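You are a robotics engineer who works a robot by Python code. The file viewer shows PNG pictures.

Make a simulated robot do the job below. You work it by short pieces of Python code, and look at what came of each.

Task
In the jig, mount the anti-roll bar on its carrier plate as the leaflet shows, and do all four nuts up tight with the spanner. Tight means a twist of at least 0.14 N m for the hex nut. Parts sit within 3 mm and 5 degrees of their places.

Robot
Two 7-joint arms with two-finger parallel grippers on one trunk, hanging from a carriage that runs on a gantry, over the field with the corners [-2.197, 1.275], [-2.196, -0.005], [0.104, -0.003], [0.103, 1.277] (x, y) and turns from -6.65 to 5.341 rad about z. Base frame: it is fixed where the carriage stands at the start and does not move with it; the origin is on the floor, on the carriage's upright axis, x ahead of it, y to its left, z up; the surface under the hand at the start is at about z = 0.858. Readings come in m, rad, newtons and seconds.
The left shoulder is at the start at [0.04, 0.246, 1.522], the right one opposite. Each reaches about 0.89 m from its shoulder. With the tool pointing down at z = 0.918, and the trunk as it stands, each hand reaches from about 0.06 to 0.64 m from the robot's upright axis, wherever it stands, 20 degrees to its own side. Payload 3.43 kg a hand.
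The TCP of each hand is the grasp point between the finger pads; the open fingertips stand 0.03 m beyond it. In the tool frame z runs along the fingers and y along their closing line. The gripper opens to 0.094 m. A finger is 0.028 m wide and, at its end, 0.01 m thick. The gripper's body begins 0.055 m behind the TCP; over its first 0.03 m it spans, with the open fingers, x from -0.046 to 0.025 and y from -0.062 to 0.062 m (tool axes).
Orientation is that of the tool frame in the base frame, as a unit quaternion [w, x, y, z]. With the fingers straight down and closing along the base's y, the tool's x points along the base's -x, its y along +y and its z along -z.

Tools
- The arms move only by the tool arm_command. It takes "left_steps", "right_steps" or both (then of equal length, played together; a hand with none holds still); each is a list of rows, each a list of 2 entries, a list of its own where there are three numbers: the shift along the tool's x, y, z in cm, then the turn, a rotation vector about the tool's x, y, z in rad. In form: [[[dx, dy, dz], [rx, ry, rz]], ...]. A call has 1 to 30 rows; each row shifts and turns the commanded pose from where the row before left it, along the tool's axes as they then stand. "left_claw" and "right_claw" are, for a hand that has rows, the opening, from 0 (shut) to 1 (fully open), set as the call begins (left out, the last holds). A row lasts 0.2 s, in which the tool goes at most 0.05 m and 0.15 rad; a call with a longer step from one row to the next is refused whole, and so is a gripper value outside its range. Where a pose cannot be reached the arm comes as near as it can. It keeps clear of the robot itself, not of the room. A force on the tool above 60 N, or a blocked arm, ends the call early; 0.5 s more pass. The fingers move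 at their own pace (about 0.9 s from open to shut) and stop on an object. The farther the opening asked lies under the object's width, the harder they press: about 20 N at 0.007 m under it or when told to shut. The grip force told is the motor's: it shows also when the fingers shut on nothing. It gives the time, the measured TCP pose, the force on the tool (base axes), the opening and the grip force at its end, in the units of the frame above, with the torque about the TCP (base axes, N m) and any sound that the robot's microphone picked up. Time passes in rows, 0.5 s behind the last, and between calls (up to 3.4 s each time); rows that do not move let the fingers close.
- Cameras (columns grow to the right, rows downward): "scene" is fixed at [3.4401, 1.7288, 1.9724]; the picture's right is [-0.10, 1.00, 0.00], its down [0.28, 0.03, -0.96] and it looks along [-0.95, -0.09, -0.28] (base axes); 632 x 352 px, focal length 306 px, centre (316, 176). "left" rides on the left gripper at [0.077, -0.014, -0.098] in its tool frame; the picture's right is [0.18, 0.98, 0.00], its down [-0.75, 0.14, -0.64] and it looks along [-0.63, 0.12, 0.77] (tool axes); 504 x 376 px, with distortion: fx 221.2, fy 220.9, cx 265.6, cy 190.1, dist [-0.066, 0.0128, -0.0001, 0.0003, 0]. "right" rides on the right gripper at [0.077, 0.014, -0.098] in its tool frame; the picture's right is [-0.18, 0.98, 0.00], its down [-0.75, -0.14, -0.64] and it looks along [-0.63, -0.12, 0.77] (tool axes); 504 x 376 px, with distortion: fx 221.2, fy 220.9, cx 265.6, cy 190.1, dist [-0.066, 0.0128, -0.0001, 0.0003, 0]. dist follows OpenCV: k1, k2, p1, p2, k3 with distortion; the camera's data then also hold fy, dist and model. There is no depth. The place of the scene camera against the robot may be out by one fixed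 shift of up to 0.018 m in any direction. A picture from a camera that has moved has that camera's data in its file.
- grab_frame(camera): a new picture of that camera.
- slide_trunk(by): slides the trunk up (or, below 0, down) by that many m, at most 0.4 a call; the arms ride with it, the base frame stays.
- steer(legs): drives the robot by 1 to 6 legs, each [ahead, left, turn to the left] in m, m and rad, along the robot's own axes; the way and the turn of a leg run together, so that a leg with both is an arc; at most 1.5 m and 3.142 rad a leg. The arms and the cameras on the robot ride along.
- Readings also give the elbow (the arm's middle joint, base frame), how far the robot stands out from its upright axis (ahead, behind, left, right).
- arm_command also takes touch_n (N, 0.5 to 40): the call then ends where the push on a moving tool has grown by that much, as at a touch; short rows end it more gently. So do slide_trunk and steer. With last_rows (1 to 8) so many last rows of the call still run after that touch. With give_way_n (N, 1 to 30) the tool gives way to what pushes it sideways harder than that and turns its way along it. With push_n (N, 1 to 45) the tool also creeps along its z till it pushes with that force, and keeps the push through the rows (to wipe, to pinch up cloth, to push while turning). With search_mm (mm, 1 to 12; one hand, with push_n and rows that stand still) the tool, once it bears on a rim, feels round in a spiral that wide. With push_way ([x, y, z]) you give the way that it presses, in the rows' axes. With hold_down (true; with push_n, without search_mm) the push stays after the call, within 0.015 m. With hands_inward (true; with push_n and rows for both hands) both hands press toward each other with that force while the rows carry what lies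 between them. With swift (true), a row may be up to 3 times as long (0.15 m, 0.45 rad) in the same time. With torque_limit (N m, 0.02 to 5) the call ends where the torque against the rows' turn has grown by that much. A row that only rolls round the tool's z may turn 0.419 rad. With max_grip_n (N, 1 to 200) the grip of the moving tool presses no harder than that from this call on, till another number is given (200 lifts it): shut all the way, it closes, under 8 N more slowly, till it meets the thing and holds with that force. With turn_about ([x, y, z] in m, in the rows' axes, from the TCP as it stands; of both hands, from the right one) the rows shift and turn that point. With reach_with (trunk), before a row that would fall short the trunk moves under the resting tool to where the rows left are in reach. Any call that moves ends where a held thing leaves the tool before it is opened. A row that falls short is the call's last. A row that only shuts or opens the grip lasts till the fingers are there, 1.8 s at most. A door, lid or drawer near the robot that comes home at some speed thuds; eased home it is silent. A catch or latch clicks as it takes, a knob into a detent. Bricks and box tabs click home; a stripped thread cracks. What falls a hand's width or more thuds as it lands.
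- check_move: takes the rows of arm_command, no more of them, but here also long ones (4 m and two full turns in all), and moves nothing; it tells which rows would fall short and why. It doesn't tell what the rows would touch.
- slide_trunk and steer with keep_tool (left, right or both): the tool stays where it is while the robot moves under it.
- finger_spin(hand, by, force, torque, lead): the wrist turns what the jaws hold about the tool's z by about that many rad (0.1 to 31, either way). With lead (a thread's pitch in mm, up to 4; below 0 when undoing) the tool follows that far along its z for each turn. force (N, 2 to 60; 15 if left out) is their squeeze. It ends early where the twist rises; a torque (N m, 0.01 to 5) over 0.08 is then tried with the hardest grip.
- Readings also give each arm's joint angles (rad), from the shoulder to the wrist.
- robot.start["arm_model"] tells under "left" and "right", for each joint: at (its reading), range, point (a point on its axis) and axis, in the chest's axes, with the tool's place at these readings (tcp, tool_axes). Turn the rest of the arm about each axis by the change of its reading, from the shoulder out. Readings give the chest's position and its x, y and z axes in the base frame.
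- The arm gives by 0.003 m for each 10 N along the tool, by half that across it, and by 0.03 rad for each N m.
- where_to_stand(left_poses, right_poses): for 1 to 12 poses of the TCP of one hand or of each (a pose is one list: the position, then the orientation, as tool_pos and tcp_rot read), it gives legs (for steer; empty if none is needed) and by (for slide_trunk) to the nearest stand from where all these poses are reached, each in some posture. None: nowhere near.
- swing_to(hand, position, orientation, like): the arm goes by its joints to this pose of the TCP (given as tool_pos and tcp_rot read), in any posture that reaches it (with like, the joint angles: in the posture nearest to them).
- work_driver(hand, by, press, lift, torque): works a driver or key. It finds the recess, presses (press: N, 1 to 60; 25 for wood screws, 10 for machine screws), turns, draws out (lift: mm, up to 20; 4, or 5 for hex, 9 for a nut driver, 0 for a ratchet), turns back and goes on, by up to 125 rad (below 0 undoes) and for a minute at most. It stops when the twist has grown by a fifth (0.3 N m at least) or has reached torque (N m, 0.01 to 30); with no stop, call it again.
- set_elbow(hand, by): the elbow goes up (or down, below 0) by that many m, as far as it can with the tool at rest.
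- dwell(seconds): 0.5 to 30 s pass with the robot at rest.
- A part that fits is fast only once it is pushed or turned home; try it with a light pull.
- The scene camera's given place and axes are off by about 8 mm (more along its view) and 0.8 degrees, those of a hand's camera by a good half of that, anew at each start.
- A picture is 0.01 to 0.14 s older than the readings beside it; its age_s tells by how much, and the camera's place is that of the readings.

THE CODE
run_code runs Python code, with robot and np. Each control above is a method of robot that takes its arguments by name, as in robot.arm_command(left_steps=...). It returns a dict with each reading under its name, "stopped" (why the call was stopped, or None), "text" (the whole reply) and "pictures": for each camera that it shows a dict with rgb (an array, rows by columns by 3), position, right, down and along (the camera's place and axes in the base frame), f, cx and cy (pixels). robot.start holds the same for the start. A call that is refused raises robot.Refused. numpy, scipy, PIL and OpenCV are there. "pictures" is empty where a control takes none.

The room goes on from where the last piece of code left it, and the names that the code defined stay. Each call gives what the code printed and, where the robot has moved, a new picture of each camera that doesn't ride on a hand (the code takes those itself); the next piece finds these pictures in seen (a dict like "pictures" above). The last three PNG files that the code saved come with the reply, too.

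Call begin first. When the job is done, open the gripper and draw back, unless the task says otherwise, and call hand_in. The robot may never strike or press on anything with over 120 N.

Request:
begin()

```text
The code runs in /workdir/runs/start0.
time: 0.0
left_tool_pos: [0.3183, -0.0365, 1.2074]
left_tcp_rot: [0.001, -0.001, 1.0, -0.001]
left_ft_force: [0.2, -0.4, -0.3]
left_moment: [0.03, -0.01, 0.01]
left_opening: 0.094
left_grip_force: 0.1
left_joint angles: [1.855, -0.014, -1.986, 1.993, -1.079, 0.096, -2.742]
left_elbow: [0.3672, 0.2143, 1.6058]
right_tool_pos: [0.2938, -0.3576, 1.16]
right_tcp_rot: [0.001, 0.0, 1.0, 0.0]
right_ft_force: [-0.6, -0.4, -0.6]
right_moment: [0.0, -0.03, -0.02]
right_opening: 0.0942
right_grip_force: 0.1
right_joint angles: [-0.838, 2.03, 0.265, 2.334, -0.904, -0.175, 2.527]
right_elbow: [0.1756, -0.5444, 1.607]
trunk travel left (down, up): [-0.675, 0.106]
robot x, y, heading: [0.0015, 0.0014, -0.001]
stands out: [0.442, 0.094, 0.312, 0.63]
chest position: [-0.0002, 0.0006, 1.5226]
chest axes: [[1.0, 0.0, 0.0], [0.0, 1.0, 0.0], [0.0, 0.0, 1.0]]
at 0 s; pictures: scene
```

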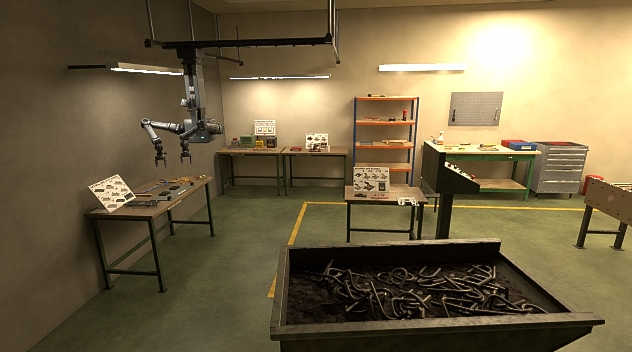

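```python
import numpy as np, cv2, time
from PIL import Image
print(robot.start.keys())
print(robot.start['text'])
print(robot.start['arm_model'])
def save(p,name,scale=2):
    im=Image.fromarray(p['rgb']); im=im.resize((im.width*scale,im.height*scale),Image.LANCZOS); im.save(name)
for c in ['left','right']:
    r=robot.grab_frame(camera=c)
    p=r['pictures'][c]
    print({k:v for k,v in p.items() if k!='rgb'})
    save(p,c+'.png')
r=robot.grab_frame(camera='scene')
p=r['pictures']['scene']
Image.fromarray(p['rgb'][100:300,60:260]).resize((1000,1000),Image.LANCZOS).save('scene.png')
```

```text
dict_keys(['stopped', 'text', 'time', 'left_tool_pos', 'left_tcp_rot', 'left_ft_force', 'left_moment', 'left_opening', 'left_grip_force', 'left_joint angles', 'left_elbow', 'right_tool_pos', 'right_tcp_rot', 'right_ft_force', 'right_moment', 'right_opening', 'right_grip_force', 'right_joint angles', 'right_elbow', 'trunk travel left (down, up)', 'robot x, y, heading', 'stands out', 'chest position', 'chest axes', 'pictures', 'arm_model'])
time: 0.0
left_tool_pos: [0.3183, -0.0365, 1.2074]
left_tcp_rot: [0.001, -0.001, 1.0, -0.001]
left_ft_force: [0.2, -0.4, -0.3]
left_moment: [0.03, -0.01, 0.01]
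left_opening: 0.094
left_grip_force: 0.1
left_joint angles: [1.855, -0.014, -1.986, 1.993, -1.079, 0.096, -2.742]
left_elbow: [0.3672, 0.2143, 1.6058]
right_tool_pos: [0.2938, -0.3576, 1.16]
right_tcp_rot: [0.001, 0.0, 1.0, 0.0]
right_ft_force: [-0.6, -0.4, -0.6]
right_moment: [0.0, -0.03, -0.02]
right_opening: 0.0942
right_grip_force: 0.1
right_joint angles: [-0.838, 2.03, 0.265, 2.334, -0.904, -0.175, 2.527]
right_elbow: [0.1756, -0.5444, 1.607]
trunk travel left (down, up): [-0.675, 0.106]
robot x, y, heading: [0.0015, 0.0014, -0.001]
stands out: [0.442, 0.094, 0.312, 0.63]
chest position: [-0.0002, 0.0006, 1.5226]
chest axes: [[1.0, 0.0, 0.0], [0.0, 1.0, 0.0], [0.0, 0.0, 1.0]]
{'left': {'at': [1.85459, -0.01344, -1.98601, 1.99247, -1.07826, 0.09599, -2.74226], 'range': [[-1.15192, 2.96706], [-0.40143, 2.56563], [-2.56563, 2.56563], [0.03491, 2.51327], [-1.46608, 1.46608], [-2.00713, 2.00713], [-3.00197, 3.00197]], 'point': [[0.04, 0.1732, 0.0], [0.04, 0.2462, 0.0], [0.1376, 0.2448, 0.0285], [0.3684, 0.213, 0.0827], [0.312, -0.0338, -0.0477], [0.3189, -0.0367, -0.1255], [0.3188, -0.0367, -0.1805]], 'axis': [[0.0, -1.0, 0.0], [-0.28, 0.0, 0.96], [-0.9599, 0.0135, -0.28], [0.2614, 0.4034, -0.8769], [-0.9172, 0.3868, -0.0955], [0.3885, 0.9214, 0.0004], [0.0001, -0.0005, 1.0]], 'slides': [False, False, False, False, False, False, False], 'tcp': [0.3188, -0.0366, -0.3155], 'tool_axes': [[-1.0, -0.0003, 0.0001], [-0.0003, 1.0, 0.0005], [-0.0001, 0.0005, -1.0]]}, 'right': {'at': [-0.83863, 2.02929, 0.26477, 2.33298, -0.90373, -0.17436, 2.52706], 'range': [[-1.15192, 2.96706], [-0.40143, 2.56563], [-2.56563, 2.56563], [0.03491, 2.51327], [-1.46608, 1.46608], [-2.00713, 2.00713], [-3.00197, 3.00197]], 'point': [[0.04, -0.1732, 0.0], [0.04, -0.2462, 0.0], [0.0735, -0.3373, 0.0301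], [0.1772, -0.5464, 0.0827], [0.3058, -0.3652, -0.0953], [0.2947, -0.3574, -0.1723], [0.2947, -0.3575, -0.2273]], 'axis': [[0.0, -1.0, 0.0], [-0.6685, 0.0, 0.7437], [0.3292, -0.8967, 0.2959], [0.4686, 0.4272, 0.7732], [0.8042, -0.5686, -0.1732], [0.5772, 0.8166, -0.0009], [-0.0002, -0.0009, -1.0]], 'slides': [False, False, False, False, False, False, False], 'tcp': [0.2947, -0.3576, -0.3623], 'tool_axes': [[-1.0, 0.0007, 0.0002], [0.0007, 1.0, -0.0009], [-0.0002, -0.0009, -1.0]]}}
{'position': array([ 0.2413, -0.0513,  1.3055]), 'right': array([-1.842e-01,  9.828e-01, -5.000e-04]), 'down': array([0.7536, 0.1416, 0.6419]), 'along': array([ 0.631 ,  0.1179, -0.7668]), 'f': 221.2, 'cx': 265.6, 'cy': 190.1, 'fy': 220.9, 'dist': array([-0.066 ,  0.0128, -0.0001,  0.0003,  0.    ]), 'model': 'radial', 'age_s': 0.041}
{'position': array([ 0.2163, -0.3419,  1.2576]), 'right': array([1.834e-01, 9.831e-01, 3.000e-04]), 'down': array([ 0.7546, -0.1409,  0.6409]), 'along': array([ 0.6301, -0.1173, -0.7677]), 'f': 221.2, 'cx': 265.6, 'cy': 190.1, 'fy': 220.9, 'dist': array([-0.066 ,  0.0128, -0.0001,  0.0003,  0.    ]), 'model': 'radial', 'age_s': 0.038}
at 0 s; pictures: left.png, right.png, scene.png
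```

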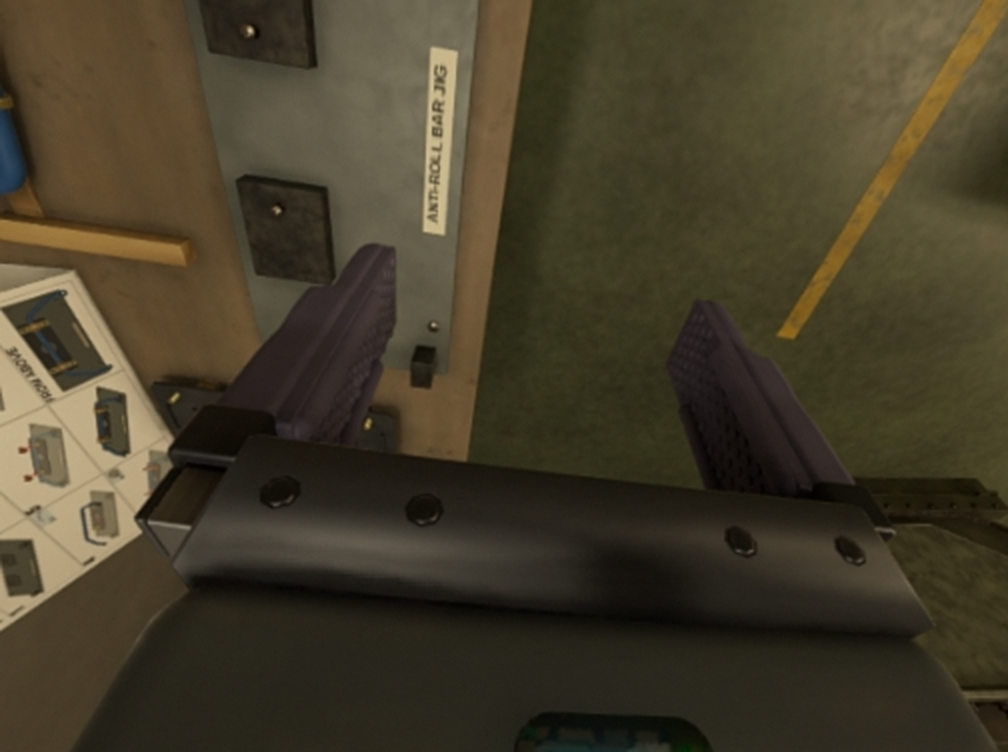

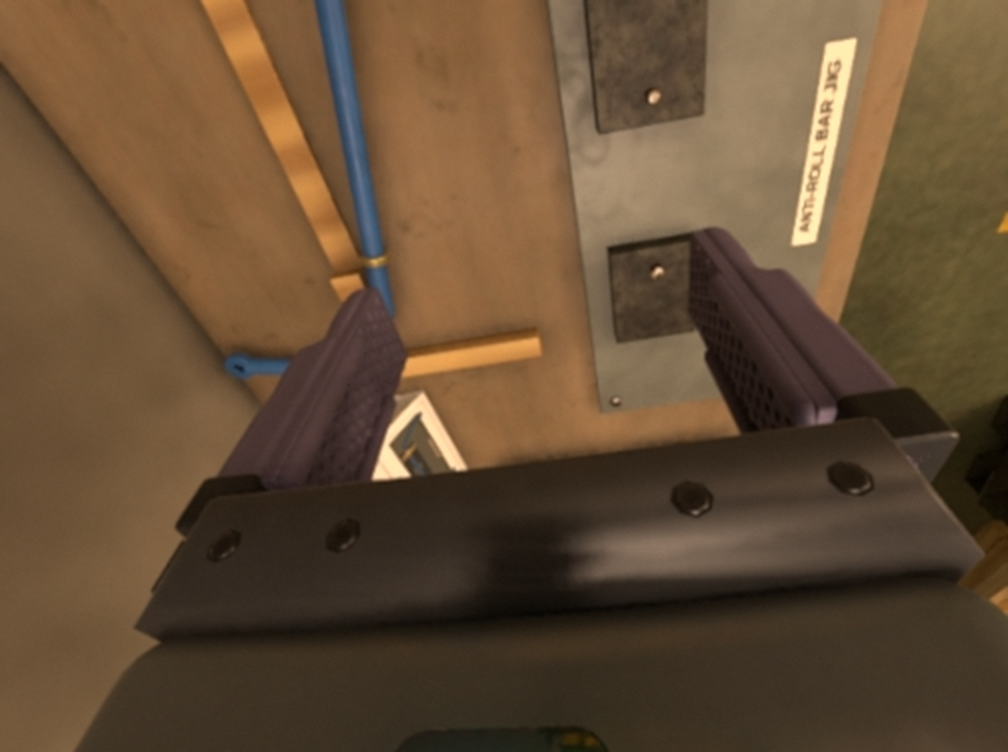

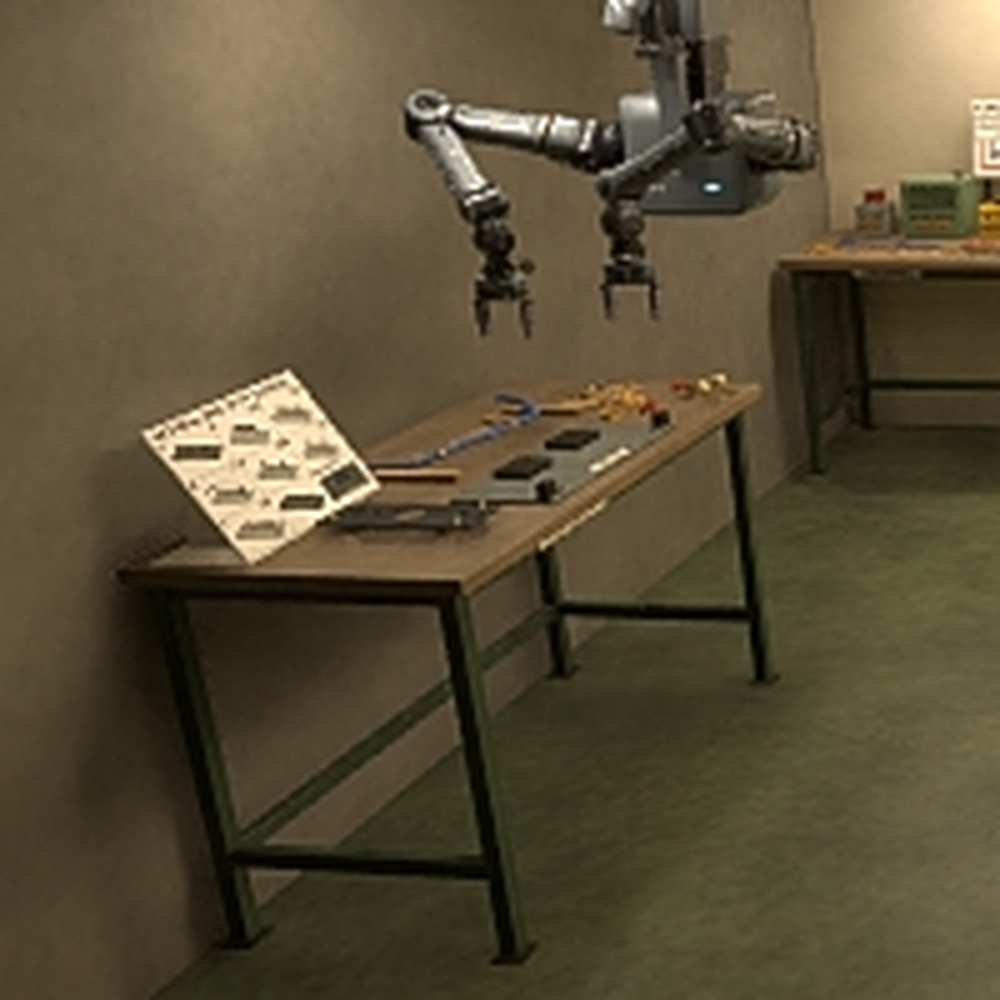

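```python
lib = r'''
import numpy as np, cv2, time, pickle
from PIL import Image, ImageDraw
from scipy.spatial.transform import Rotation as Rot
np.set_printoptions(precision=4,suppress=True,linewidth=150)
def q2R(q): return Rot.from_quat([q[1],q[2],q[3],q[0]]).as_matrix()
def R2q(R):
    x,y,z,w=Rot.from_matrix(R).as_quat(); return [float(w),float(x),float(y),float(z)]
def rv(v): return Rot.from_rotvec(np.array(v,float)).as_matrix()
def Rz(a): return rv([0,0,a])
def Rx(a): return rv([a,0,0])
def Ry(a): return rv([0,a,0])
D0=np.diag([-1.,1,-1])
def down(yaw): return Rz(yaw)@D0
def Kof(p): 
    return np.array([[p['f'],0,p['cx']],[0,p.get('fy',p['f']),p['cy']],[0,0,1.]]), np.array(p.get('dist',np.zeros(5)),float)
def camR(p): return np.array([p['right'],p['down'],p['along']]).T
def ray(p,uv):
    K,d=Kof(p)
    uv=np.array(uv,float).reshape(-1,1,2)
    n=cv2.undistortPointsIter(uv,K,d,None,None,(cv2.TERM_CRITERIA_COUNT|cv2.TERM_CRITERIA_EPS,50,1e-9)).reshape(-1,2)
    v=np.c_[n,np.ones(len(n))]@camR(p).T
    return v/np.linalg.norm(v,axis=1,keepdims=True)
def bp(p,uv,z):
    v=ray(p,uv); o=np.array(p['position'])
    P=o+v*((z-o[2])/v[:,2:3])
    return P[0] if np.ndim(uv)==1 else P
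def proj(p,P):
    K,d=Kof(p); P=np.array(P,float); one=P.ndim==1
    c=(P.reshape(-1,3)-np.array(p['position']))@camR(p)
    x=c[:,0]/c[:,2]; y=c[:,1]/c[:,2]; r2=x*x+y*y
    f=1+d[0]*r2+d[1]*r2*r2+d[4]*r2**3
    xd=x*f+2*d[2]*x*y+d[3]*(r2+2*x*x); yd=y*f+d[2]*(r2+2*y*y)+2*d[3]*x*y
    uv=np.c_[K[0,0]*xd+K[0,2],K[1,1]*yd+K[1,2]]
    uv[(c[:,2]<=0.005)|(r2>4)]=-1e4
    return uv[0] if one else uv
def tri(obs):
    A=np.zeros((3,3)); b=np.zeros(3)
    for p,uv in obs:
        v=ray(p,uv)[0]; M=np.eye(3)-np.outer(v,v); A+=M; b+=M@np.array(p['position'])
    X=np.linalg.solve(A,b)
    return X,[np.round(proj(p,X)-np.array(uv),1) for p,uv in obs]
def save(p,name,scale=2,crop=None,grid=0,marks=None):
    a=p['rgb']; x0=y0=0
    if crop is not None:
        x0,y0,x1,y1=[int(c) for c in crop]; x0=max(x0,0); y0=max(y0,0); a=a[y0:y1,x0:x1]
    im=Image.fromarray(a); im=im.resize((im.width*scale,im.height*scale),Image.BICUBIC)
    d=ImageDraw.Draw(im)
    if grid:
        for x in range(0,700,grid):
            X=(x-x0+0.5)*scale
            if 0<=X<im.width: d.line([X,0,X,8],fill=(0,255,255)); d.text((X+2,8),str(x),fill=(0,255,255))
        for y in range(0,400,grid):
            Y=(y-y0+0.5)*scale
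            if 0<=Y<im.height: d.line([0,Y,8,Y],fill=(0,255,255)); d.text((10,Y-4),str(y),fill=(0,255,255))
    if marks is not None:
        for u,v in np.array(marks).reshape(-1,2):
            X=(u-x0+0.5)*scale; Y=(v-y0+0.5)*scale
            d.line([X-5,Y,X+5,Y],fill=(0,255,0)); d.line([X,Y-5,X,Y+5],fill=(0,255,0))
    if name: im.save(name)
    return im
def ortho(p,xr,yr,z,res=0.0005,name=None,tick=0.02,gain=1.0,marks=None):
    # picture: right = +x, up = +y
    xs=np.arange(xr[0],xr[1],res); ys=np.arange(yr[1],yr[0],-res)
    X,Y=np.meshgrid(xs,ys); P=np.c_[X.ravel(),Y.ravel(),np.full(X.size,z)]
    uv=proj(p,P).astype(np.float32)
    o=cv2.remap(p['rgb'],uv[:,0].reshape(X.shape),uv[:,1].reshape(X.shape),cv2.INTER_CUBIC)
    if gain!=1.0: o=(255*(o/255.)**(1/gain)).astype(np.uint8)
    im=Image.fromarray(o); d=ImageDraw.Draw(im)
    if tick:
        for x in np.arange(np.ceil(xr[0]/tick)*tick,xr[1],tick):
            u=(x-xr[0])/res; d.line([u,0,u,8],fill=(0,255,255)); d.text((u+2,8),'%.3f'%x,fill=(0,255,255))
            for y in np.arange(np.ceil(yr[0]/tick)*tick,yr[1],tick):
                v=(yr[1]-y)/res; d.point([(u,v),(u+1,v),(u,v+1),(u-1,v),(u,v-1)],fill=(0,255,255))
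        for y in np.arange(np.ceil(yr[0]/tick)*tick,yr[1],tick):
            v=(yr[1]-y)/res; d.line([0,v,8,v],fill=(0,255,255)); d.text((10,v-4),'%.3f'%y,fill=(0,255,255))
    if marks is not None:
        for m in marks:
            u=(m[0]-xr[0])/res; v=(yr[1]-m[1])/res
            d.line([u-5,v,u+5,v],fill=(0,255,0)); d.line([u,v-5,u,v+5],fill=(0,255,0))
    if name: im.save(name)
    return im
def tile(ims,name,cols=2):
    w=max(i.width for i in ims); h=max(i.height for i in ims); rows=(len(ims)+cols-1)//cols
    o=Image.new('RGB',(w*cols,h*rows))
    for k,i in enumerate(ims): o.paste(i,((k%cols)*w,(k//cols)*h))
    o.save(name)
'''
open('lib.py','w').write(lib)
exec(lib)
sc=robot.grab_frame(camera='scene')['pictures']['scene']
for uv in [(120,573),(460,585),(760,385),(540,378)]:
    print(bp(sc,(60+uv[0]/5,100+uv[1]/5),0.85))
r=robot.grab_frame(camera='left'); print(r.keys()); print(r['text'])
pl=r['pictures']['left']; pr=robot.grab_frame(camera='right')['pictures']['right']
print(tri([(pl,(278/2,209/2)),(pr,(657/2,271/2))]))
print(tri([(pl,(248/2,31/2)),(pr,(653/2,96/2))]))
print(tri([(pl,(189/2,240/2)),(pr,(537/2,331/2))]))
tile([ortho(pl,(0.1,1.1),(-0.9,0.1),0.85,0.0015,tick=0.1),ortho(pr,(0.1,1.1),(-0.9,0.1),0.85,0.0015,tick=0.1)],'a.png')
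```

```text
[ 1.0838 -0.6192  0.85  ]
[1.0745 0.0287 0.85  ]
[-0.1837  0.0351  0.85  ]
[-0.19   -0.5634  0.85  ]
dict_keys(['stopped', 'text', 'taken', 'pictures'])
taken
(array([ 0.4171, -0.2622,  0.8876]), [array([ 0.3, -1.7]), array([-0. ,  1.7])])
(array([ 0.2762, -0.2636,  0.8909]), [array([-0.1, -3.2]), array([-0.1,  3.2])])
(array([ 0.4841, -0.3852,  0.852 ]), [array([ 0.3, -1. ]), array([0. , 1.1])])
at 0 s; pictures: a.png
```

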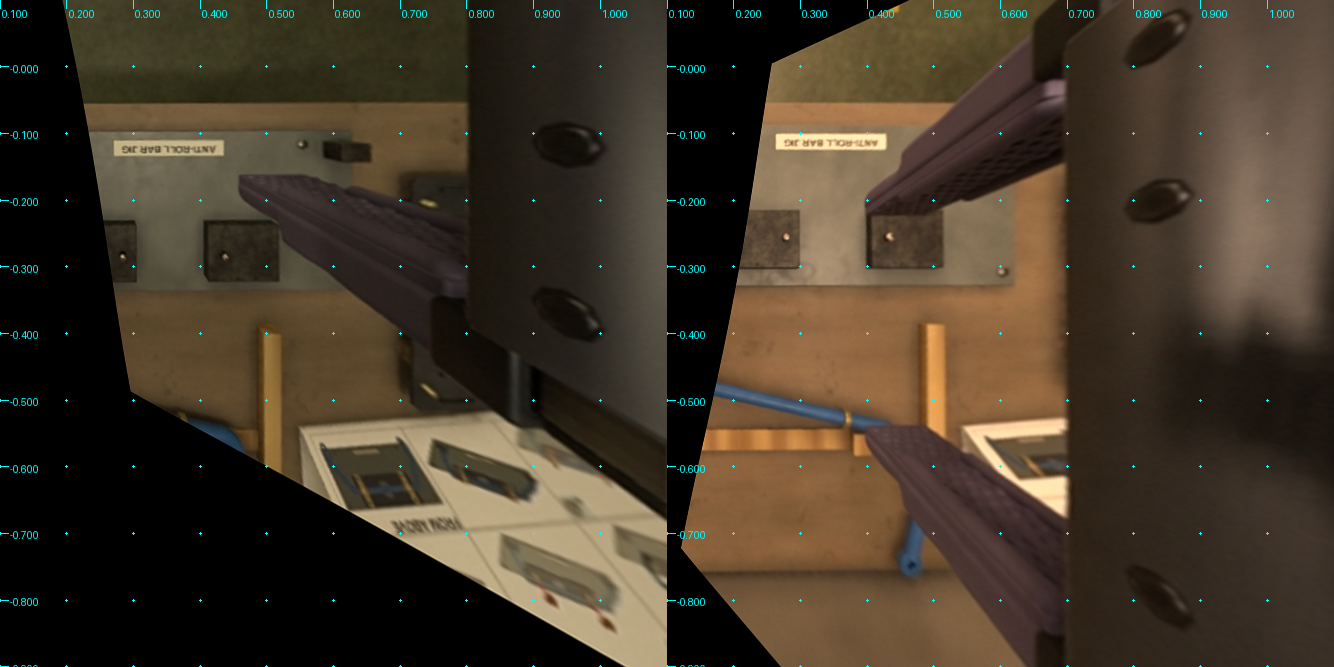

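```python
lib2 = r'''
S=dict(robot.start) if 'S' not in globals() else S
def upd(r):
    for k,v in r.items():
        if k not in ('pictures',): S[k]=v
    return r
def pos(h): return np.array(S[h+'_tool_pos'],float)
def rot(h): return q2R(S[h+'_tcp_rot'])
def rows_between(p0,R0,p1,R1,step=0.04,astep=0.13,n=None):
    p0=np.array(p0,float); p1=np.array(p1,float)
    w=Rot.from_matrix(R0.T@R1).as_rotvec()
    if n is None: n=max(1,int(np.ceil(np.linalg.norm(p1-p0)/step-1e-9)),int(np.ceil(np.linalg.norm(w)/astep-1e-9)))
    rows=[]; R=R0.copy()
    for i in range(n):
        d=R.T@(p1-p0)/n
        rows.append([[float(x*100) for x in d],[float(x) for x in w/n]])
        R=R@rv(w/n)
    return rows
Z=[[0,0,0],[0,0,0]]
def brief(h,r=None):
    R=rot(h)
    s='%s p=%s z=%s y=%s F=%s M=%s open=%.4f grip=%.1f t=%.0f'%(h,pos(h),np.round(R[:,2],3),np.round(R[:,1],3),S[h+'_ft_force'],S[h+'_moment'],S[h+'_opening'],S[h+'_grip_force'],S['time'])
    if r is not None:
        if r.get('stopped'): s+=' STOP:'+str(r['stopped'])
        ex={k:v for k,v in r.items() if k not in robot.start and k not in ('pictures','text')}
        if ex: s+=' '+str(ex)
    print(s)
def cmd(h,rows,claw=None,quiet=False,**kw):
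    a={h+'_steps':rows}
    if claw is not None: a[h+'_claw']=float(claw)
    a.update(kw)
    r=upd(robot.arm_command(**a))
    if not quiet or r.get('stopped'): brief(h,r)
    return r
def move(h,p=None,R=None,claw=None,step=0.04,astep=0.13,quiet=False,**kw):
    p=pos(h) if p is None else np.array(p,float); R=rot(h) if R is None else R
    rows=rows_between(pos(h),rot(h),p,R,step,astep)
    while rows:
        r=cmd(h,rows[:30],claw,quiet or len(rows)>30,**kw); rows=rows[30:]
        if r.get('stopped'): break
    return r
def rel(h,d,claw=None,step=0.04,quiet=False,**kw):
    rows=rows_between(pos(h),rot(h),pos(h)+np.array(d,float),rot(h),step)
    while rows:
        r=cmd(h,rows[:30],claw,quiet or len(rows)>30,**kw); rows=rows[30:]
        if r.get('stopped'): break
    return r
def check(h,p=None,R=None):
    p=pos(h) if p is None else np.array(p,float); R=rot(h) if R is None else R
    rows=rows_between(pos(h),rot(h),p,R,0.05,0.15)
    if len(rows)>30: rows=rows_between(pos(h),rot(h),p,R,n=30)
    r=robot.check_move(**{h+'_steps':rows}); print(r['text']); return r
def grip(h,w,n=1,**kw):
    return cmd(h,[Z]*n,claw=min(1,max(0,w/0.094)),**kw)
PICS=[] if 'PICS' not in globals() else PICS
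def pic(h):
    p=robot.grab_frame(camera=h)['pictures'][h]
    p=dict(p); p['cam']=h
    if h!='scene': p['tp']=pos(h); p['tR']=rot(h)
    p['id']=len(PICS); PICS.append(p); return p
def swing(h,p,R,like=None):
    kw={} if like is None else {'like':[float(x) for x in like]}
    r=upd(robot.swing_to(hand=h,position=[float(x) for x in p],orientation=R2q(R),**kw)); brief(h,r); return r
def state():
    for h in ('left','right'):
        brief(h); print('   joints',S[h+'_joint angles'],'elbow',S[h+'_elbow'])
    print('   base',S['robot x, y, heading'],'chest',S['chest position'],'out',S['stands out'])
def drive_to(x,y,th,**kw):
    x0,y0,t0=S['robot x, y, heading']
    dth=th-t0; d=Rz(-t0)@np.array([x-x0,y-y0,0])
    r=None
    if np.linalg.norm(d)>0.004:
        r=upd(robot.steer(legs=[[float(d[0]),float(d[1]),0]],**kw))
        if r.get('stopped'): print('STOP',r['stopped']); return r
    if abs(dth)>0.005:
        r=upd(robot.steer(legs=[[0,0,float(dth)]],**kw))
        if r.get('stopped'): print('STOP',r['stopped'])
    print('base',S['robot x, y, heading']); return r
'''
open('lib2.py','w').write(lib2); exec(lib2)
for uv in [(2,352),(50,328),(100,293),(222,195)]:
    print(bp(sc,uv,0))
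for uv in [(60+230/5,100+945/5),(60+515/5,100+960/5),(60+765/5,100+682/5),(60+563/5,100+675/5)]:
    print('leg',bp(sc,uv,0))
save(sc,'a.png',4,crop=(0,0,320,352),grid=20)
```

```text
[ 1.7973 -0.8681  0.    ]
[ 1.5378 -0.7254  0.    ]
[ 1.0707 -0.6555  0.    ]
[-1.7996 -0.5593  0.    ]
leg [ 1.0068 -0.6432  0.    ]
leg [ 0.9958 -0.0417  0.    ]
leg [-0.1868 -0.0367  0.    ]
leg [-0.1726 -0.6085 -0.    ]
at 0 s; pictures: a.png
```

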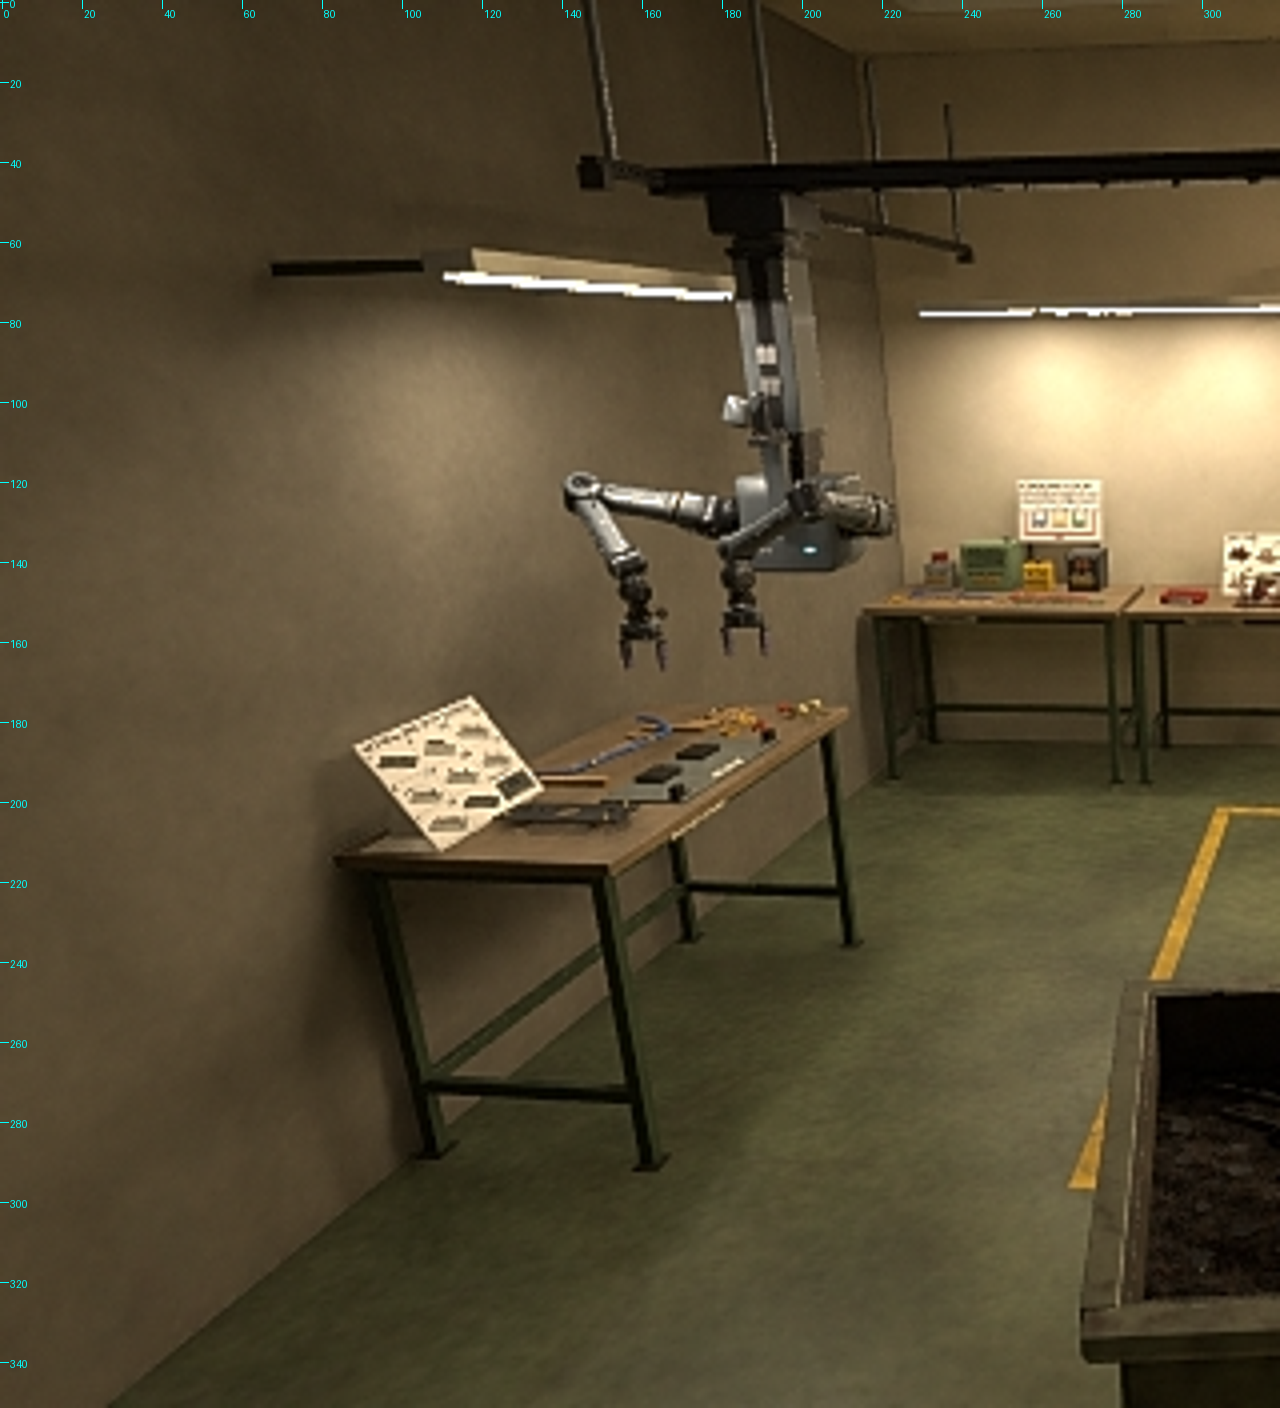

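```python
r=drive_to(0.09,0.01,-np.pi/2); state()
a=pic('left'); b=pic('right')
save(a,'a.png'); save(b,'b.png')
```

```text
base [0.0874, 0.0089, -1.536]
left p=[ 0.0619 -0.311   1.2061] z=[ 0.  0. -1.] y=[0.999 0.034 0.   ] F=[0.0, 0.4, 0.2] M=[0.0, 0.02, 0.0] open=0.0940 grip=0.1 t=5
   joints [1.855, -0.014, -1.986, 1.991, -1.079, 0.096, -2.742] elbow [0.3157, -0.3517, 1.6044]
right p=[-0.2597 -0.2969  1.1591] z=[ 0.001  0.001 -1.   ] y=[0.999 0.034 0.001] F=[-0.3, 0.7, 0.3] M=[-0.03, 0.02, -0.05] open=0.0942 grip=0.1 t=5
   joints [-0.838, 2.028, 0.264, 2.334, -0.904, -0.175, 2.525] elbow [-0.456, -0.1855, 1.6033]
   base [0.0874, 0.0089, -1.536] chest [0.0876, 0.0088, 1.5218] out [0.442, 0.094, 0.312, 0.63]
at 5 s; pictures: scene, a.png, b.png
```

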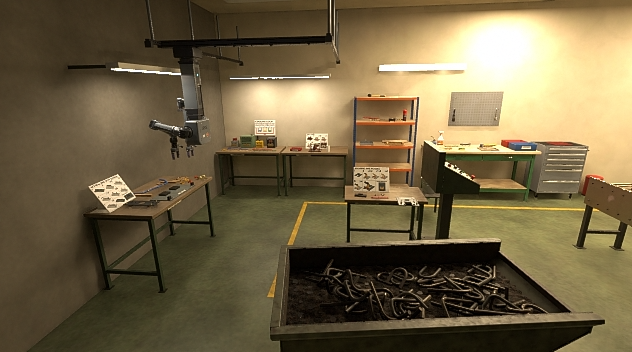

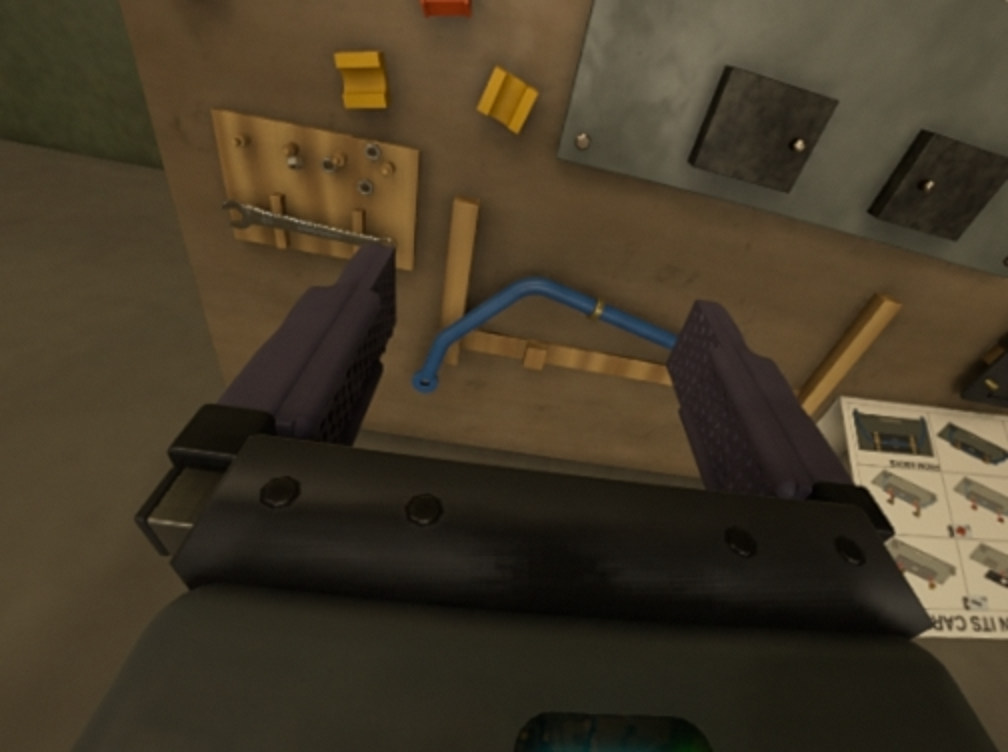

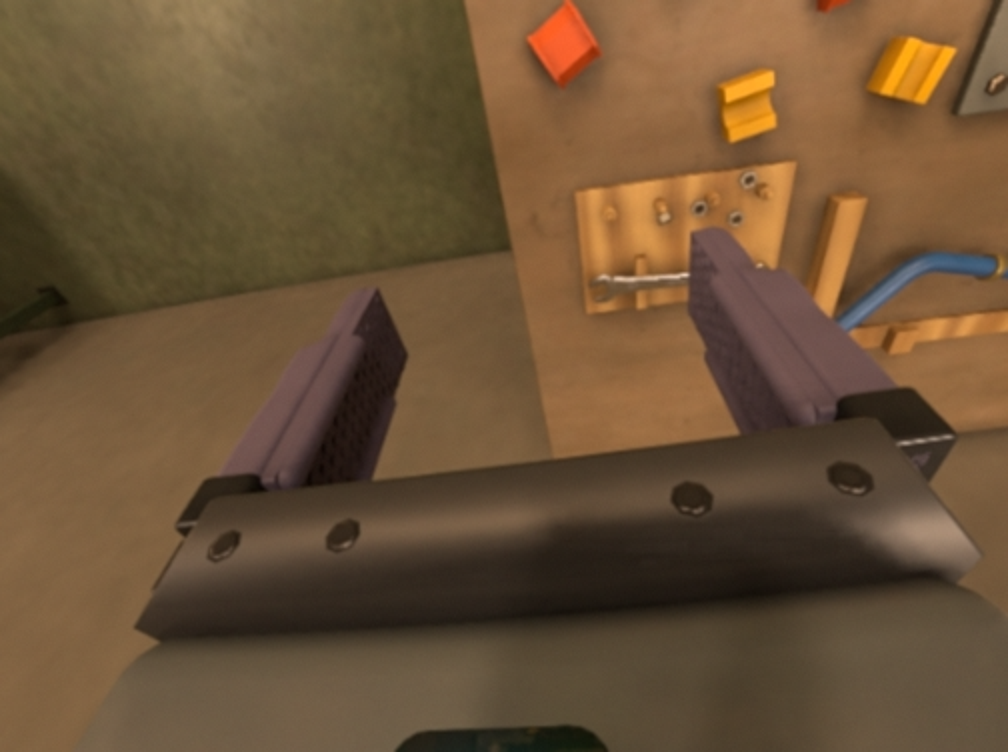

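```python
lib3 = r'''
CAM={}
for h,p in (('left',a),('right',b)):
    CAM[h]=(p['tR'].T@(np.array(p['position'])-p['tp']), p['tR'].T@camR(p))
def lookpose(h,cpos,target,dn,v=110):
    # tool pose with camera at cpos, target at pixel (cx,v); picture's down near dn
    cpos=np.array(cpos,float); z=np.array(target,float)-cpos; z/=np.linalg.norm(z)
    y=np.array(dn,float); y=y-z*(y@z); y/=np.linalg.norm(y); x=np.cross(y,z)
    Rc=np.array([x,y,z]).T@Rx(-np.arctan((190.1-v)/221))
    t,Rtc=CAM[h]; R=Rc@Rtc.T
    return cpos-R@t,R
'''
exec(lib3); print(CAM)
print(tri([(pl,(75/2,270/2)),(a,(842/2,398/2))]))
p,R=lookpose('left',(0.66,-0.40,1.2),(0.78,-0.61,0.97),(0.3,-1,0))
print(p,R)
check('left',p,R)
```

```text
{'left': (array([ 0.0773, -0.0163, -0.0991]), array([[ 0.1833, -0.7541, -0.6307],
       [ 0.9831,  0.1406,  0.1176],
       [ 0.0001, -0.6415,  0.7671]])), 'right': (array([ 0.0765,  0.0136, -0.0996]), array([[-0.1858, -0.7531, -0.6312],
       [ 0.9827, -0.1417, -0.1203],
       [ 0.0011, -0.6426,  0.7662]]))}
(array([ 0.5408, -0.5252,  0.8682]), [array([-1.7,  1.2]), array([-0.7, -1.5])])
[ 0.7068 -0.5043  1.1454] [[ 0.0063  0.9468  0.3218]
 [ 0.9327  0.1105 -0.3434]
 [-0.3607  0.3022 -0.8823]]
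left hand would fall short: row 5, 6, 7, 8, 9, 10, 11, 12, 13, 14 (row 5: joint 3, 7 at its end (1 is at the shoulder); short by 0.014 m and 0.0 rad; another posture of the arm reaches the last pose; with reach_with the robot looks for a place from which the rows are in reach)
at 5 s; pictures: scene
```

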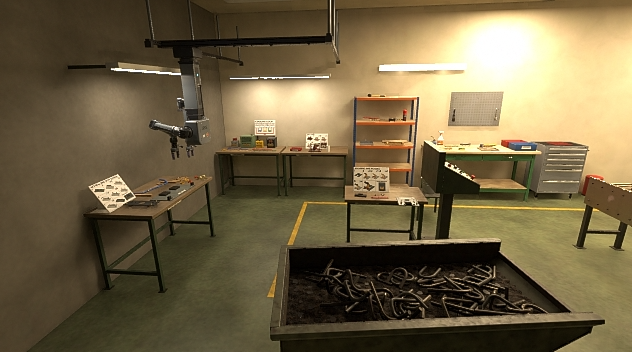

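```python
lib4 = r'''
from scipy.optimize import least_squares
AM=robot.start['arm_model']
def fk(h,q,chest=None,full=False):
    m=AM[h]; R=np.eye(3); t=np.zeros(3); pts=[]
    for i in range(7):
        pt=np.array(m['point'][i]); ax=np.array(m['axis'][i]); ax=ax/np.linalg.norm(ax)
        pts.append(R@pt+t)
        Ri=cv2.Rodrigues(ax*(q[i]-m['at'][i]))[0]
        t=t+R@(pt-Ri@pt); R=R@Ri
    p=R@np.array(m['tcp'])+t; Rt=R@np.array(m['tool_axes']).T
    if chest is None: c=np.array(S['chest position']); Rc=np.array(S['chest axes']).T
    else: c=np.array(chest[:3]); Rc=Rz(chest[3])
    if full: return Rc@p+c,Rc@Rt,np.array(pts)@Rc.T+c
    return Rc@p+c,Rc@Rt
def margin(h,q):
    rg=np.array(AM[h]['range']); return np.minimum(np.array(q)-rg[:,0],rg[:,1]-np.array(q))
def ik(h,p,R,q0,chest=None,wm=0.004,w0=0.0):
    rg=np.array(AM[h]['range']); mid=rg.mean(1); half=(rg[:,1]-rg[:,0])/2
    q0=np.clip(q0,rg[:,0]+1e-3,rg[:,1]-1e-3)
    def f(q):
        pp,RR=fk(h,q,chest)
        return np.r_[pp-p,0.3*cv2.Rodrigues(RR@R.T)[0].ravel(),wm*((q-mid)/half)**3,w0*(q-q0)]
    s=least_squares(f,q0,bounds=(rg[:,0],rg[:,1]),max_nfev=60)
    return s.x,np.linalg.norm(s.fun[:6])
def iks(h,p,R,chest=None,n=12,show=True):
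    rg=np.array(AM[h]['range']); rng=np.random.default_rng(0); out=[]
    for k in range(n):
        q0=np.array(S[h+'_joint angles']) if k==0 else rng.uniform(rg[:,0],rg[:,1])
        q,e=ik(h,np.array(p,float),R,q0,chest)
        if e<0.002 and not any(np.abs(q-o).max()<0.3 for o in out): out.append(q)
    out.sort(key=lambda q:-margin(h,q).min())
    if show:
        for q in out: print(np.round(q,2),'margin %.2f'%margin(h,q).min(),'elbow',fk(h,q,chest,True)[2][3])
        if not out: print('no ik')
    return out
'''
exec(lib4)
print(fk('left',S['left_joint angles']),pos('left'))
o=iks('left',p,R)
for yaw in [-np.pi/2,0,np.pi/2,np.pi]:
    print('yaw',yaw); iks('left',(0.35,-0.26,0.93),down(yaw))
```

```text
(array([ 0.0615, -0.3116,  1.2064]), array([[-0.0346,  0.9995,  0.0009],
       [ 0.9995,  0.0346, -0.001 ],
       [-0.0011,  0.0008, -1.    ]])) [ 0.0619 -0.311   1.2061]
[ 0.45  0.19  0.5   1.41  0.74 -1.36 -1.29] margin 0.59 elbow [ 0.4188 -0.1889  1.2367]
[ 0.79  1.21 -0.94  1.36 -1.01 -0.54  1.49] margin 0.46 elbow [ 0.6463 -0.1286  1.4339]
[ 0.79 -0.01  0.88  1.32  1.14 -1.   -2.07] margin 0.32 elbow [ 0.3653 -0.2758  1.296 ]
[-1.12  2.19  0.28  1.45 -0.51 -0.11  2.11] margin 0.03 elbow [ 0.612 -0.211  1.583]
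yaw -1.5707963267948966
[ 0.41  0.89 -1.23  1.8  -1.   -0.75  2.08] margin 0.47 elbow [ 0.5841 -0.1178  1.3102]
yaw 0
[ 0.8   0.9  -1.74  1.82 -0.85 -0.63 -2.45] margin 0.55 elbow [ 0.5859 -0.1792  1.353 ]
[-0.44  0.    0.05  1.87 -0.18 -1.43  1.67] margin 0.41 elbow [0.3343 0.0919 1.2015]
yaw 1.5707963267948966
[ 0.57  0.91 -1.44  1.81 -0.94 -0.7  -0.98] margin 0.53 elbow [ 0.5876 -0.1432  1.328 ]
[-0.33  0.19  0.06  1.79 -1.08 -1.35 -2.1 ] margin 0.39 elbow [0.3966 0.0566 1.1967]
yaw 3.141592653589793
[ 0.56  0.91 -1.44  1.81 -0.94 -0.7   0.58] margin 0.52 elbow [ 0.5876 -0.1427  1.3276]
[-0.38  0.1   0.1   1.82 -0.83 -1.4  -0.84] margin 0.50 elbow [0.3678 0.0732 1.197 ]
at 5 s; pictures: none, as the robot has not moved
```

```python
o=iks('left',(0.45,-0.35,1.2),R)
```

```text
[ 1.9   1.   -2.31  2.37 -1.36 -0.63  2.95] margin 0.05 elbow [ 0.6147 -0.2112  1.5681]
[-0.99  2.35  0.48  2.39 -1.09 -0.57  3.  ] margin 0.00 elbow [ 0.574  -0.2372  1.6348]
at 5 s; pictures: none, as the robot has not moved
```

```python
p,R=lookpose('left',(0.62,-0.33,1.25),(0.78,-0.61,0.97),(0.3,-1,0))
o=iks('left',p,R)
q,e=ik('left',p,R,np.array([0.79,1.21,-0.94,1.36,-1.01,-0.54,1.49])); print(p,q,e)
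swing('left',p,R,q); state()
a=pic('left'); save(a,'a.png',3)
```

```text
[-0.69  1.93  0.16  1.85 -0.75 -0.38  2.03] margin 0.46 elbow [ 0.6537 -0.1153  1.5974]
[ 0.82  1.46 -1.02  1.81 -1.07 -0.57  1.79] margin 0.39 elbow [ 0.6707 -0.0693  1.4906]
[ 1.23 -0.27  1.45  1.79  1.21 -0.67 -2.85] margin 0.13 elbow [ 0.2853 -0.3413  1.4121]
[ 0.6674 -0.4366  1.2004] [ 0.9905  1.4699 -1.2099  1.8128 -1.0593 -0.5551  1.7994] 5.1566825653215564e-05
left p=[ 0.6685 -0.4362  1.1997] z=[ 0.346 -0.378 -0.859] y=[0.938 0.115 0.327] F=[0.2, 0.2, -0.5] M=[0.02, -0.02, 0.0] open=0.0940 grip=0.0 t=11
left p=[ 0.6685 -0.4362  1.1997] z=[ 0.346 -0.378 -0.859] y=[0.938 0.115 0.327] F=[0.2, 0.2, -0.5] M=[0.02, -0.02, 0.0] open=0.0940 grip=0.0 t=11
   joints [0.976, 1.468, -1.199, 1.81, -1.052, -0.557, 1.798] elbow [0.6701, -0.0727, 1.4976]
right p=[-0.2593 -0.2973  1.159 ] z=[-0.     0.003 -1.   ] y=[0.999 0.034 0.   ] F=[0.1, -0.8, 0.0] M=[-0.02, -0.02, -0.05] open=0.0942 grip=0.1 t=11
   joints [-0.848, 2.032, 0.267, 2.33, -0.897, -0.178, 2.525] elbow [-0.4488, -0.1881, 1.6045]
   base [0.0873, 0.0089, -1.534] chest [0.0865, 0.0087, 1.5243] out [0.493, 0.094, 0.646, 0.63]
at 11 s; pictures: scene, a.png
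```

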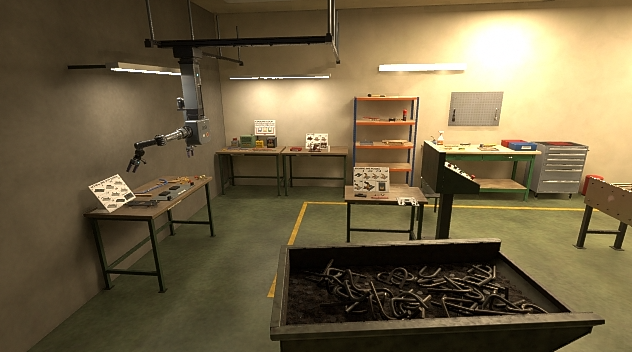

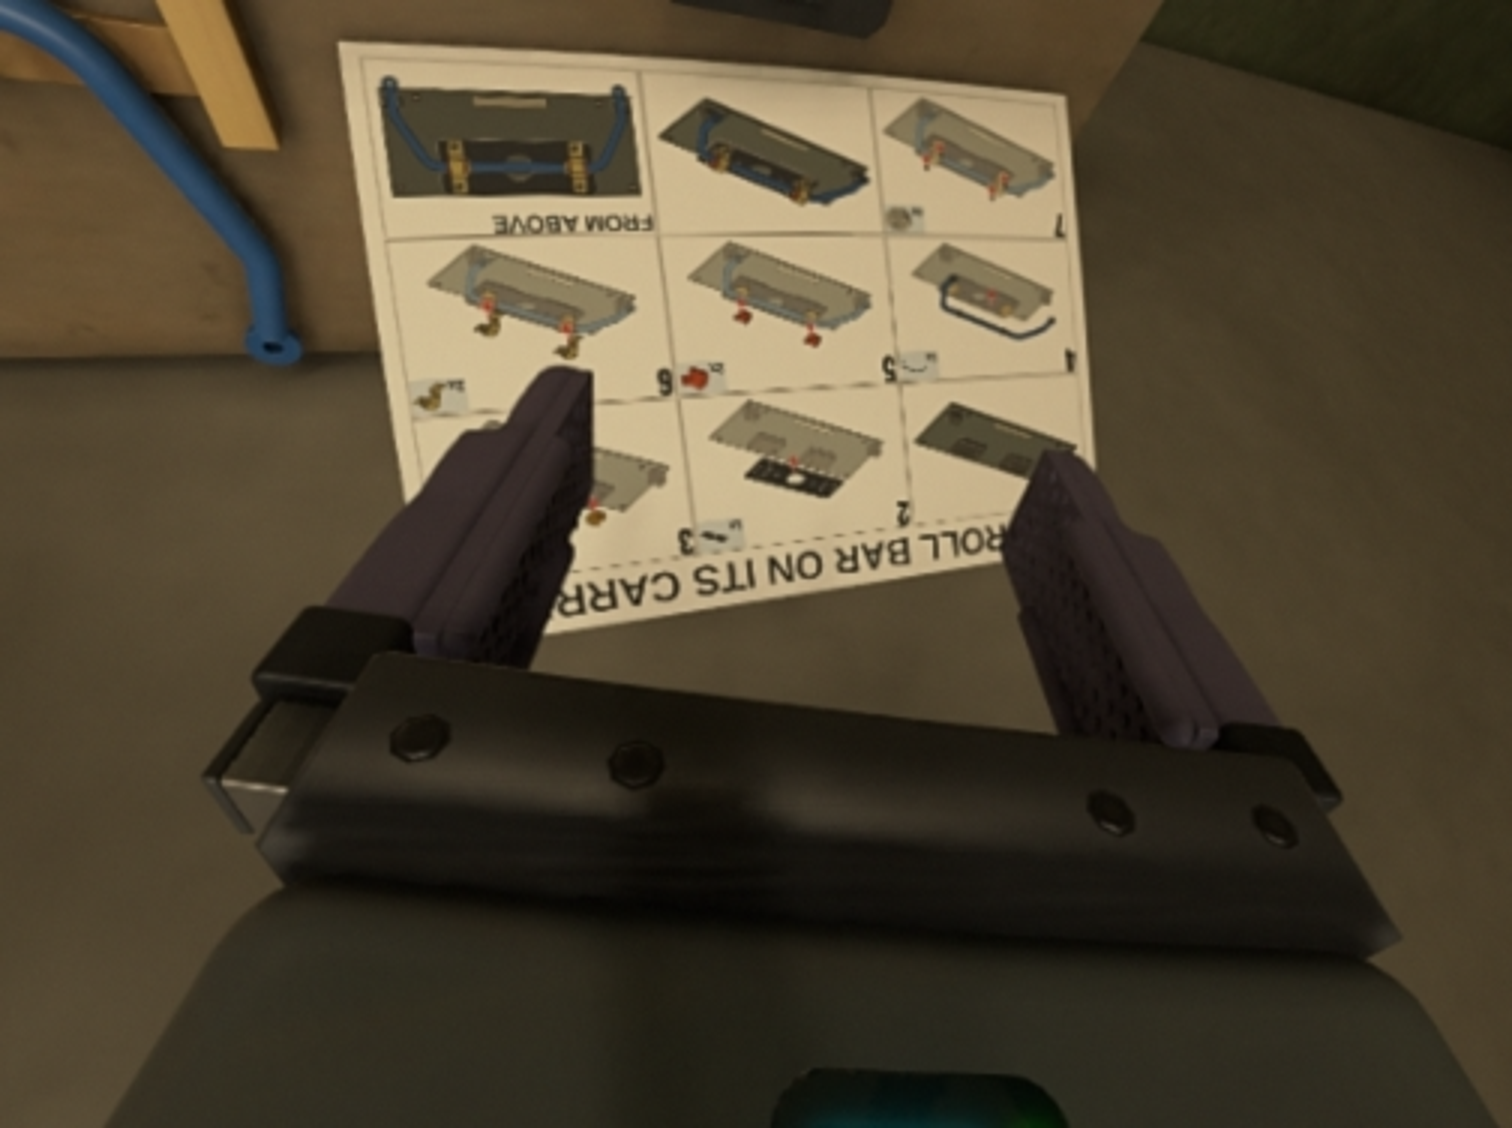

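```python
A0=PICS[0]
c1=tri([(pl,(75/2,270/2)),(A0,(842/2,398/2)),(a,(340/3,42/3))]);print(c1)
print(bp(a,(1066/3,96/3),0.865))
# title letter S of ITS
print(tri([(A0,(986/2,625/2)),(a,(690/3,582/3))]))
print(tri([(A0,(858/2,465/2)),(a,(385/3,240/3))]))
print(tri([(A0,(940/2,471/2)),(a,(659/3,237/3))]))
```

```text
(array([ 0.5526, -0.5364,  0.8564]), [array([-0.3,  2.8]), array([-1.9, -0.8]), array([-1.6, -1.3])])
[ 0.9678 -0.501   0.865 ]
(array([ 0.695 , -0.6461,  1.1145]), [array([-0.1, -0.4]), array([0.1, 0.5])])
(array([ 0.5662, -0.5815,  0.9418]), [array([-0. ,  0.2]), array([-0. , -0.4])])
(array([ 0.7   , -0.5724,  0.9399]), [array([-0.1,  0.5]), array([ 0., -1.])])
at 11 s; pictures: none, as the robot has not moved
```

```python
L0=np.array([0.5526,-0.5364,0.8564]); ex=np.array([0.997,0.075,0]); 
pp=np.array([[0.695,-0.6461,1.1145],[0.5662,-0.5815,0.9418],[0.7,-0.5724,0.9399],L0,[0.9678,-0.503,0.86]])
n=np.linalg.svd(pp-pp.mean(0))[2][2]; n*=np.sign(n[1]); ex=np.cross(n,[0,0,1.]); ex/=np.linalg.norm(ex); eu=np.cross(ex,n); L0=L0-n*((L0-pp.mean(0))@n); print(n,ex,eu)
def rect(p,ur,vr,res=0.0003):
    us=np.arange(ur[1],ur[0],-res); vs=np.arange(vr[1],vr[0],-res); U,V=np.meshgrid(us,vs)
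    P=L0+U.reshape(-1,1)*ex+V.reshape(-1,1)*eu
    uv=proj(p,P).astype(np.float32)
    o=cv2.remap(p['rgb'],uv[:,0].reshape(U.shape),uv[:,1].reshape(U.shape),cv2.INTER_CUBIC)
    return Image.fromarray(np.clip(o*1.25,0,255).astype(np.uint8))
LP=[]
for (u,v) in [(0.12,0.20),(0.10,0.09)]:
    T=L0+u*ex+v*eu
    nn=n+np.array([0,0,0.25]); nn/=np.linalg.norm(nn)
    p,R=lookpose('left',T+0.235*nn,T,(0,-0.3,1),v=115)
    tip=p+0.03*R[:,2]; print(p,(tip-L0)@n)
    r=check('left',p,R)
```

```text
[-0.0824  0.9019  0.4239] [ 0.9958  0.091  -0.    ] [ 0.0386 -0.4222  0.9057]
[ 0.6746 -0.5446  1.1345] 0.07891490145439489
every row is in reach
[ 0.6505 -0.5     1.0349] 0.07891490145439502
every row is in reach
at 11 s; pictures: scene
```

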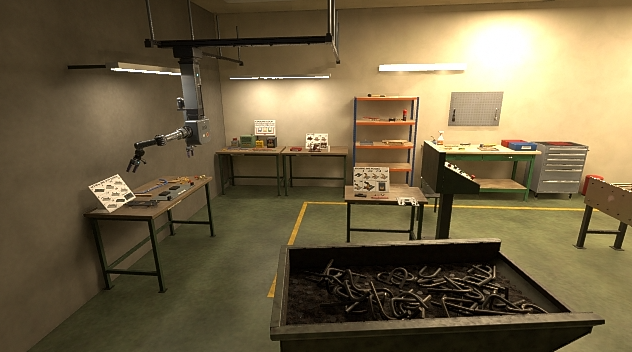

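```python
for k,(u,v) in enumerate([(0.13,0.19),(0.28,0.18),(0.27,0.07),(0.10,0.07)]):
    T=L0+u*ex+v*eu
    nn=n+np.array([-0.1*(u>0.2),0,0.25]); nn/=np.linalg.norm(nn)
    p,R=lookpose('left',T+0.225*nn,T,(0,-0.3,1),v=115)
    r=robot.check_move(left_steps=rows_between(pos('left'),rot('left'),p,R))
    print(r['text'])
    if 'every row' in r['text']:
        move('left',p,R); LP.append(pic('left'))
rect(LP[0],(0,0.30),(0.08,0.30),0.00025).save('a.png')
rect(LP[1],(0.13,0.43),(0.08,0.30),0.00025).save('b.png')
tile([rect(LP[2],(0.13,0.43),(0.0,0.18),0.00025),rect(LP[-1],(0,0.30),(0.0,0.18),0.00025)],'c.png',1)
```

```text
every row is in reach
left p=[ 0.6822 -0.5461  1.1197] z=[ 0.064 -0.527 -0.848] y=[ 0.989 -0.083  0.126] F=[0.9, 0.7, -0.5] M=[-0.02, 0.01, 0.0] open=0.0940 grip=0.0 t=13 {"left joints allow a turn about the tool's z of": [4.712, -6.283]}
every row is in reach
left p=[ 0.8275 -0.5322  1.11  ] z=[ 0.119 -0.525 -0.843] y=[ 0.99  -0.     0.139] F=[0.7, 0.5, -0.2] M=[0.05, 0.01, -0.02] open=0.0940 grip=0.2 t=14 {"left joints allow a turn about the tool's z of": [4.887, -6.109]}
every row is in reach
left p=[ 0.8074 -0.4842  1.0092] z=[ 0.131 -0.523 -0.842] y=[0.989 0.013 0.146] F=[-0.5, -0.5, -0.2] M=[-0.01, -0.01, -0.01] open=0.0940 grip=0.1 t=15 {"left joints allow a turn about the tool's z of": [5.061, -6.109]}
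every row is in reach
left p=[ 0.6539 -0.4994  1.0097] z=[ 0.067 -0.536 -0.842] y=[ 0.988 -0.081  0.131] F=[0.6, 0.1, 0.3] M=[0.0, 0.02, -0.03] open=0.0940 grip=0.2 t=16 {"left joints allow a turn about the tool's z of": [4.712, -6.283]}
at 16 s; pictures: scene, a.png, b.png, c.png
```

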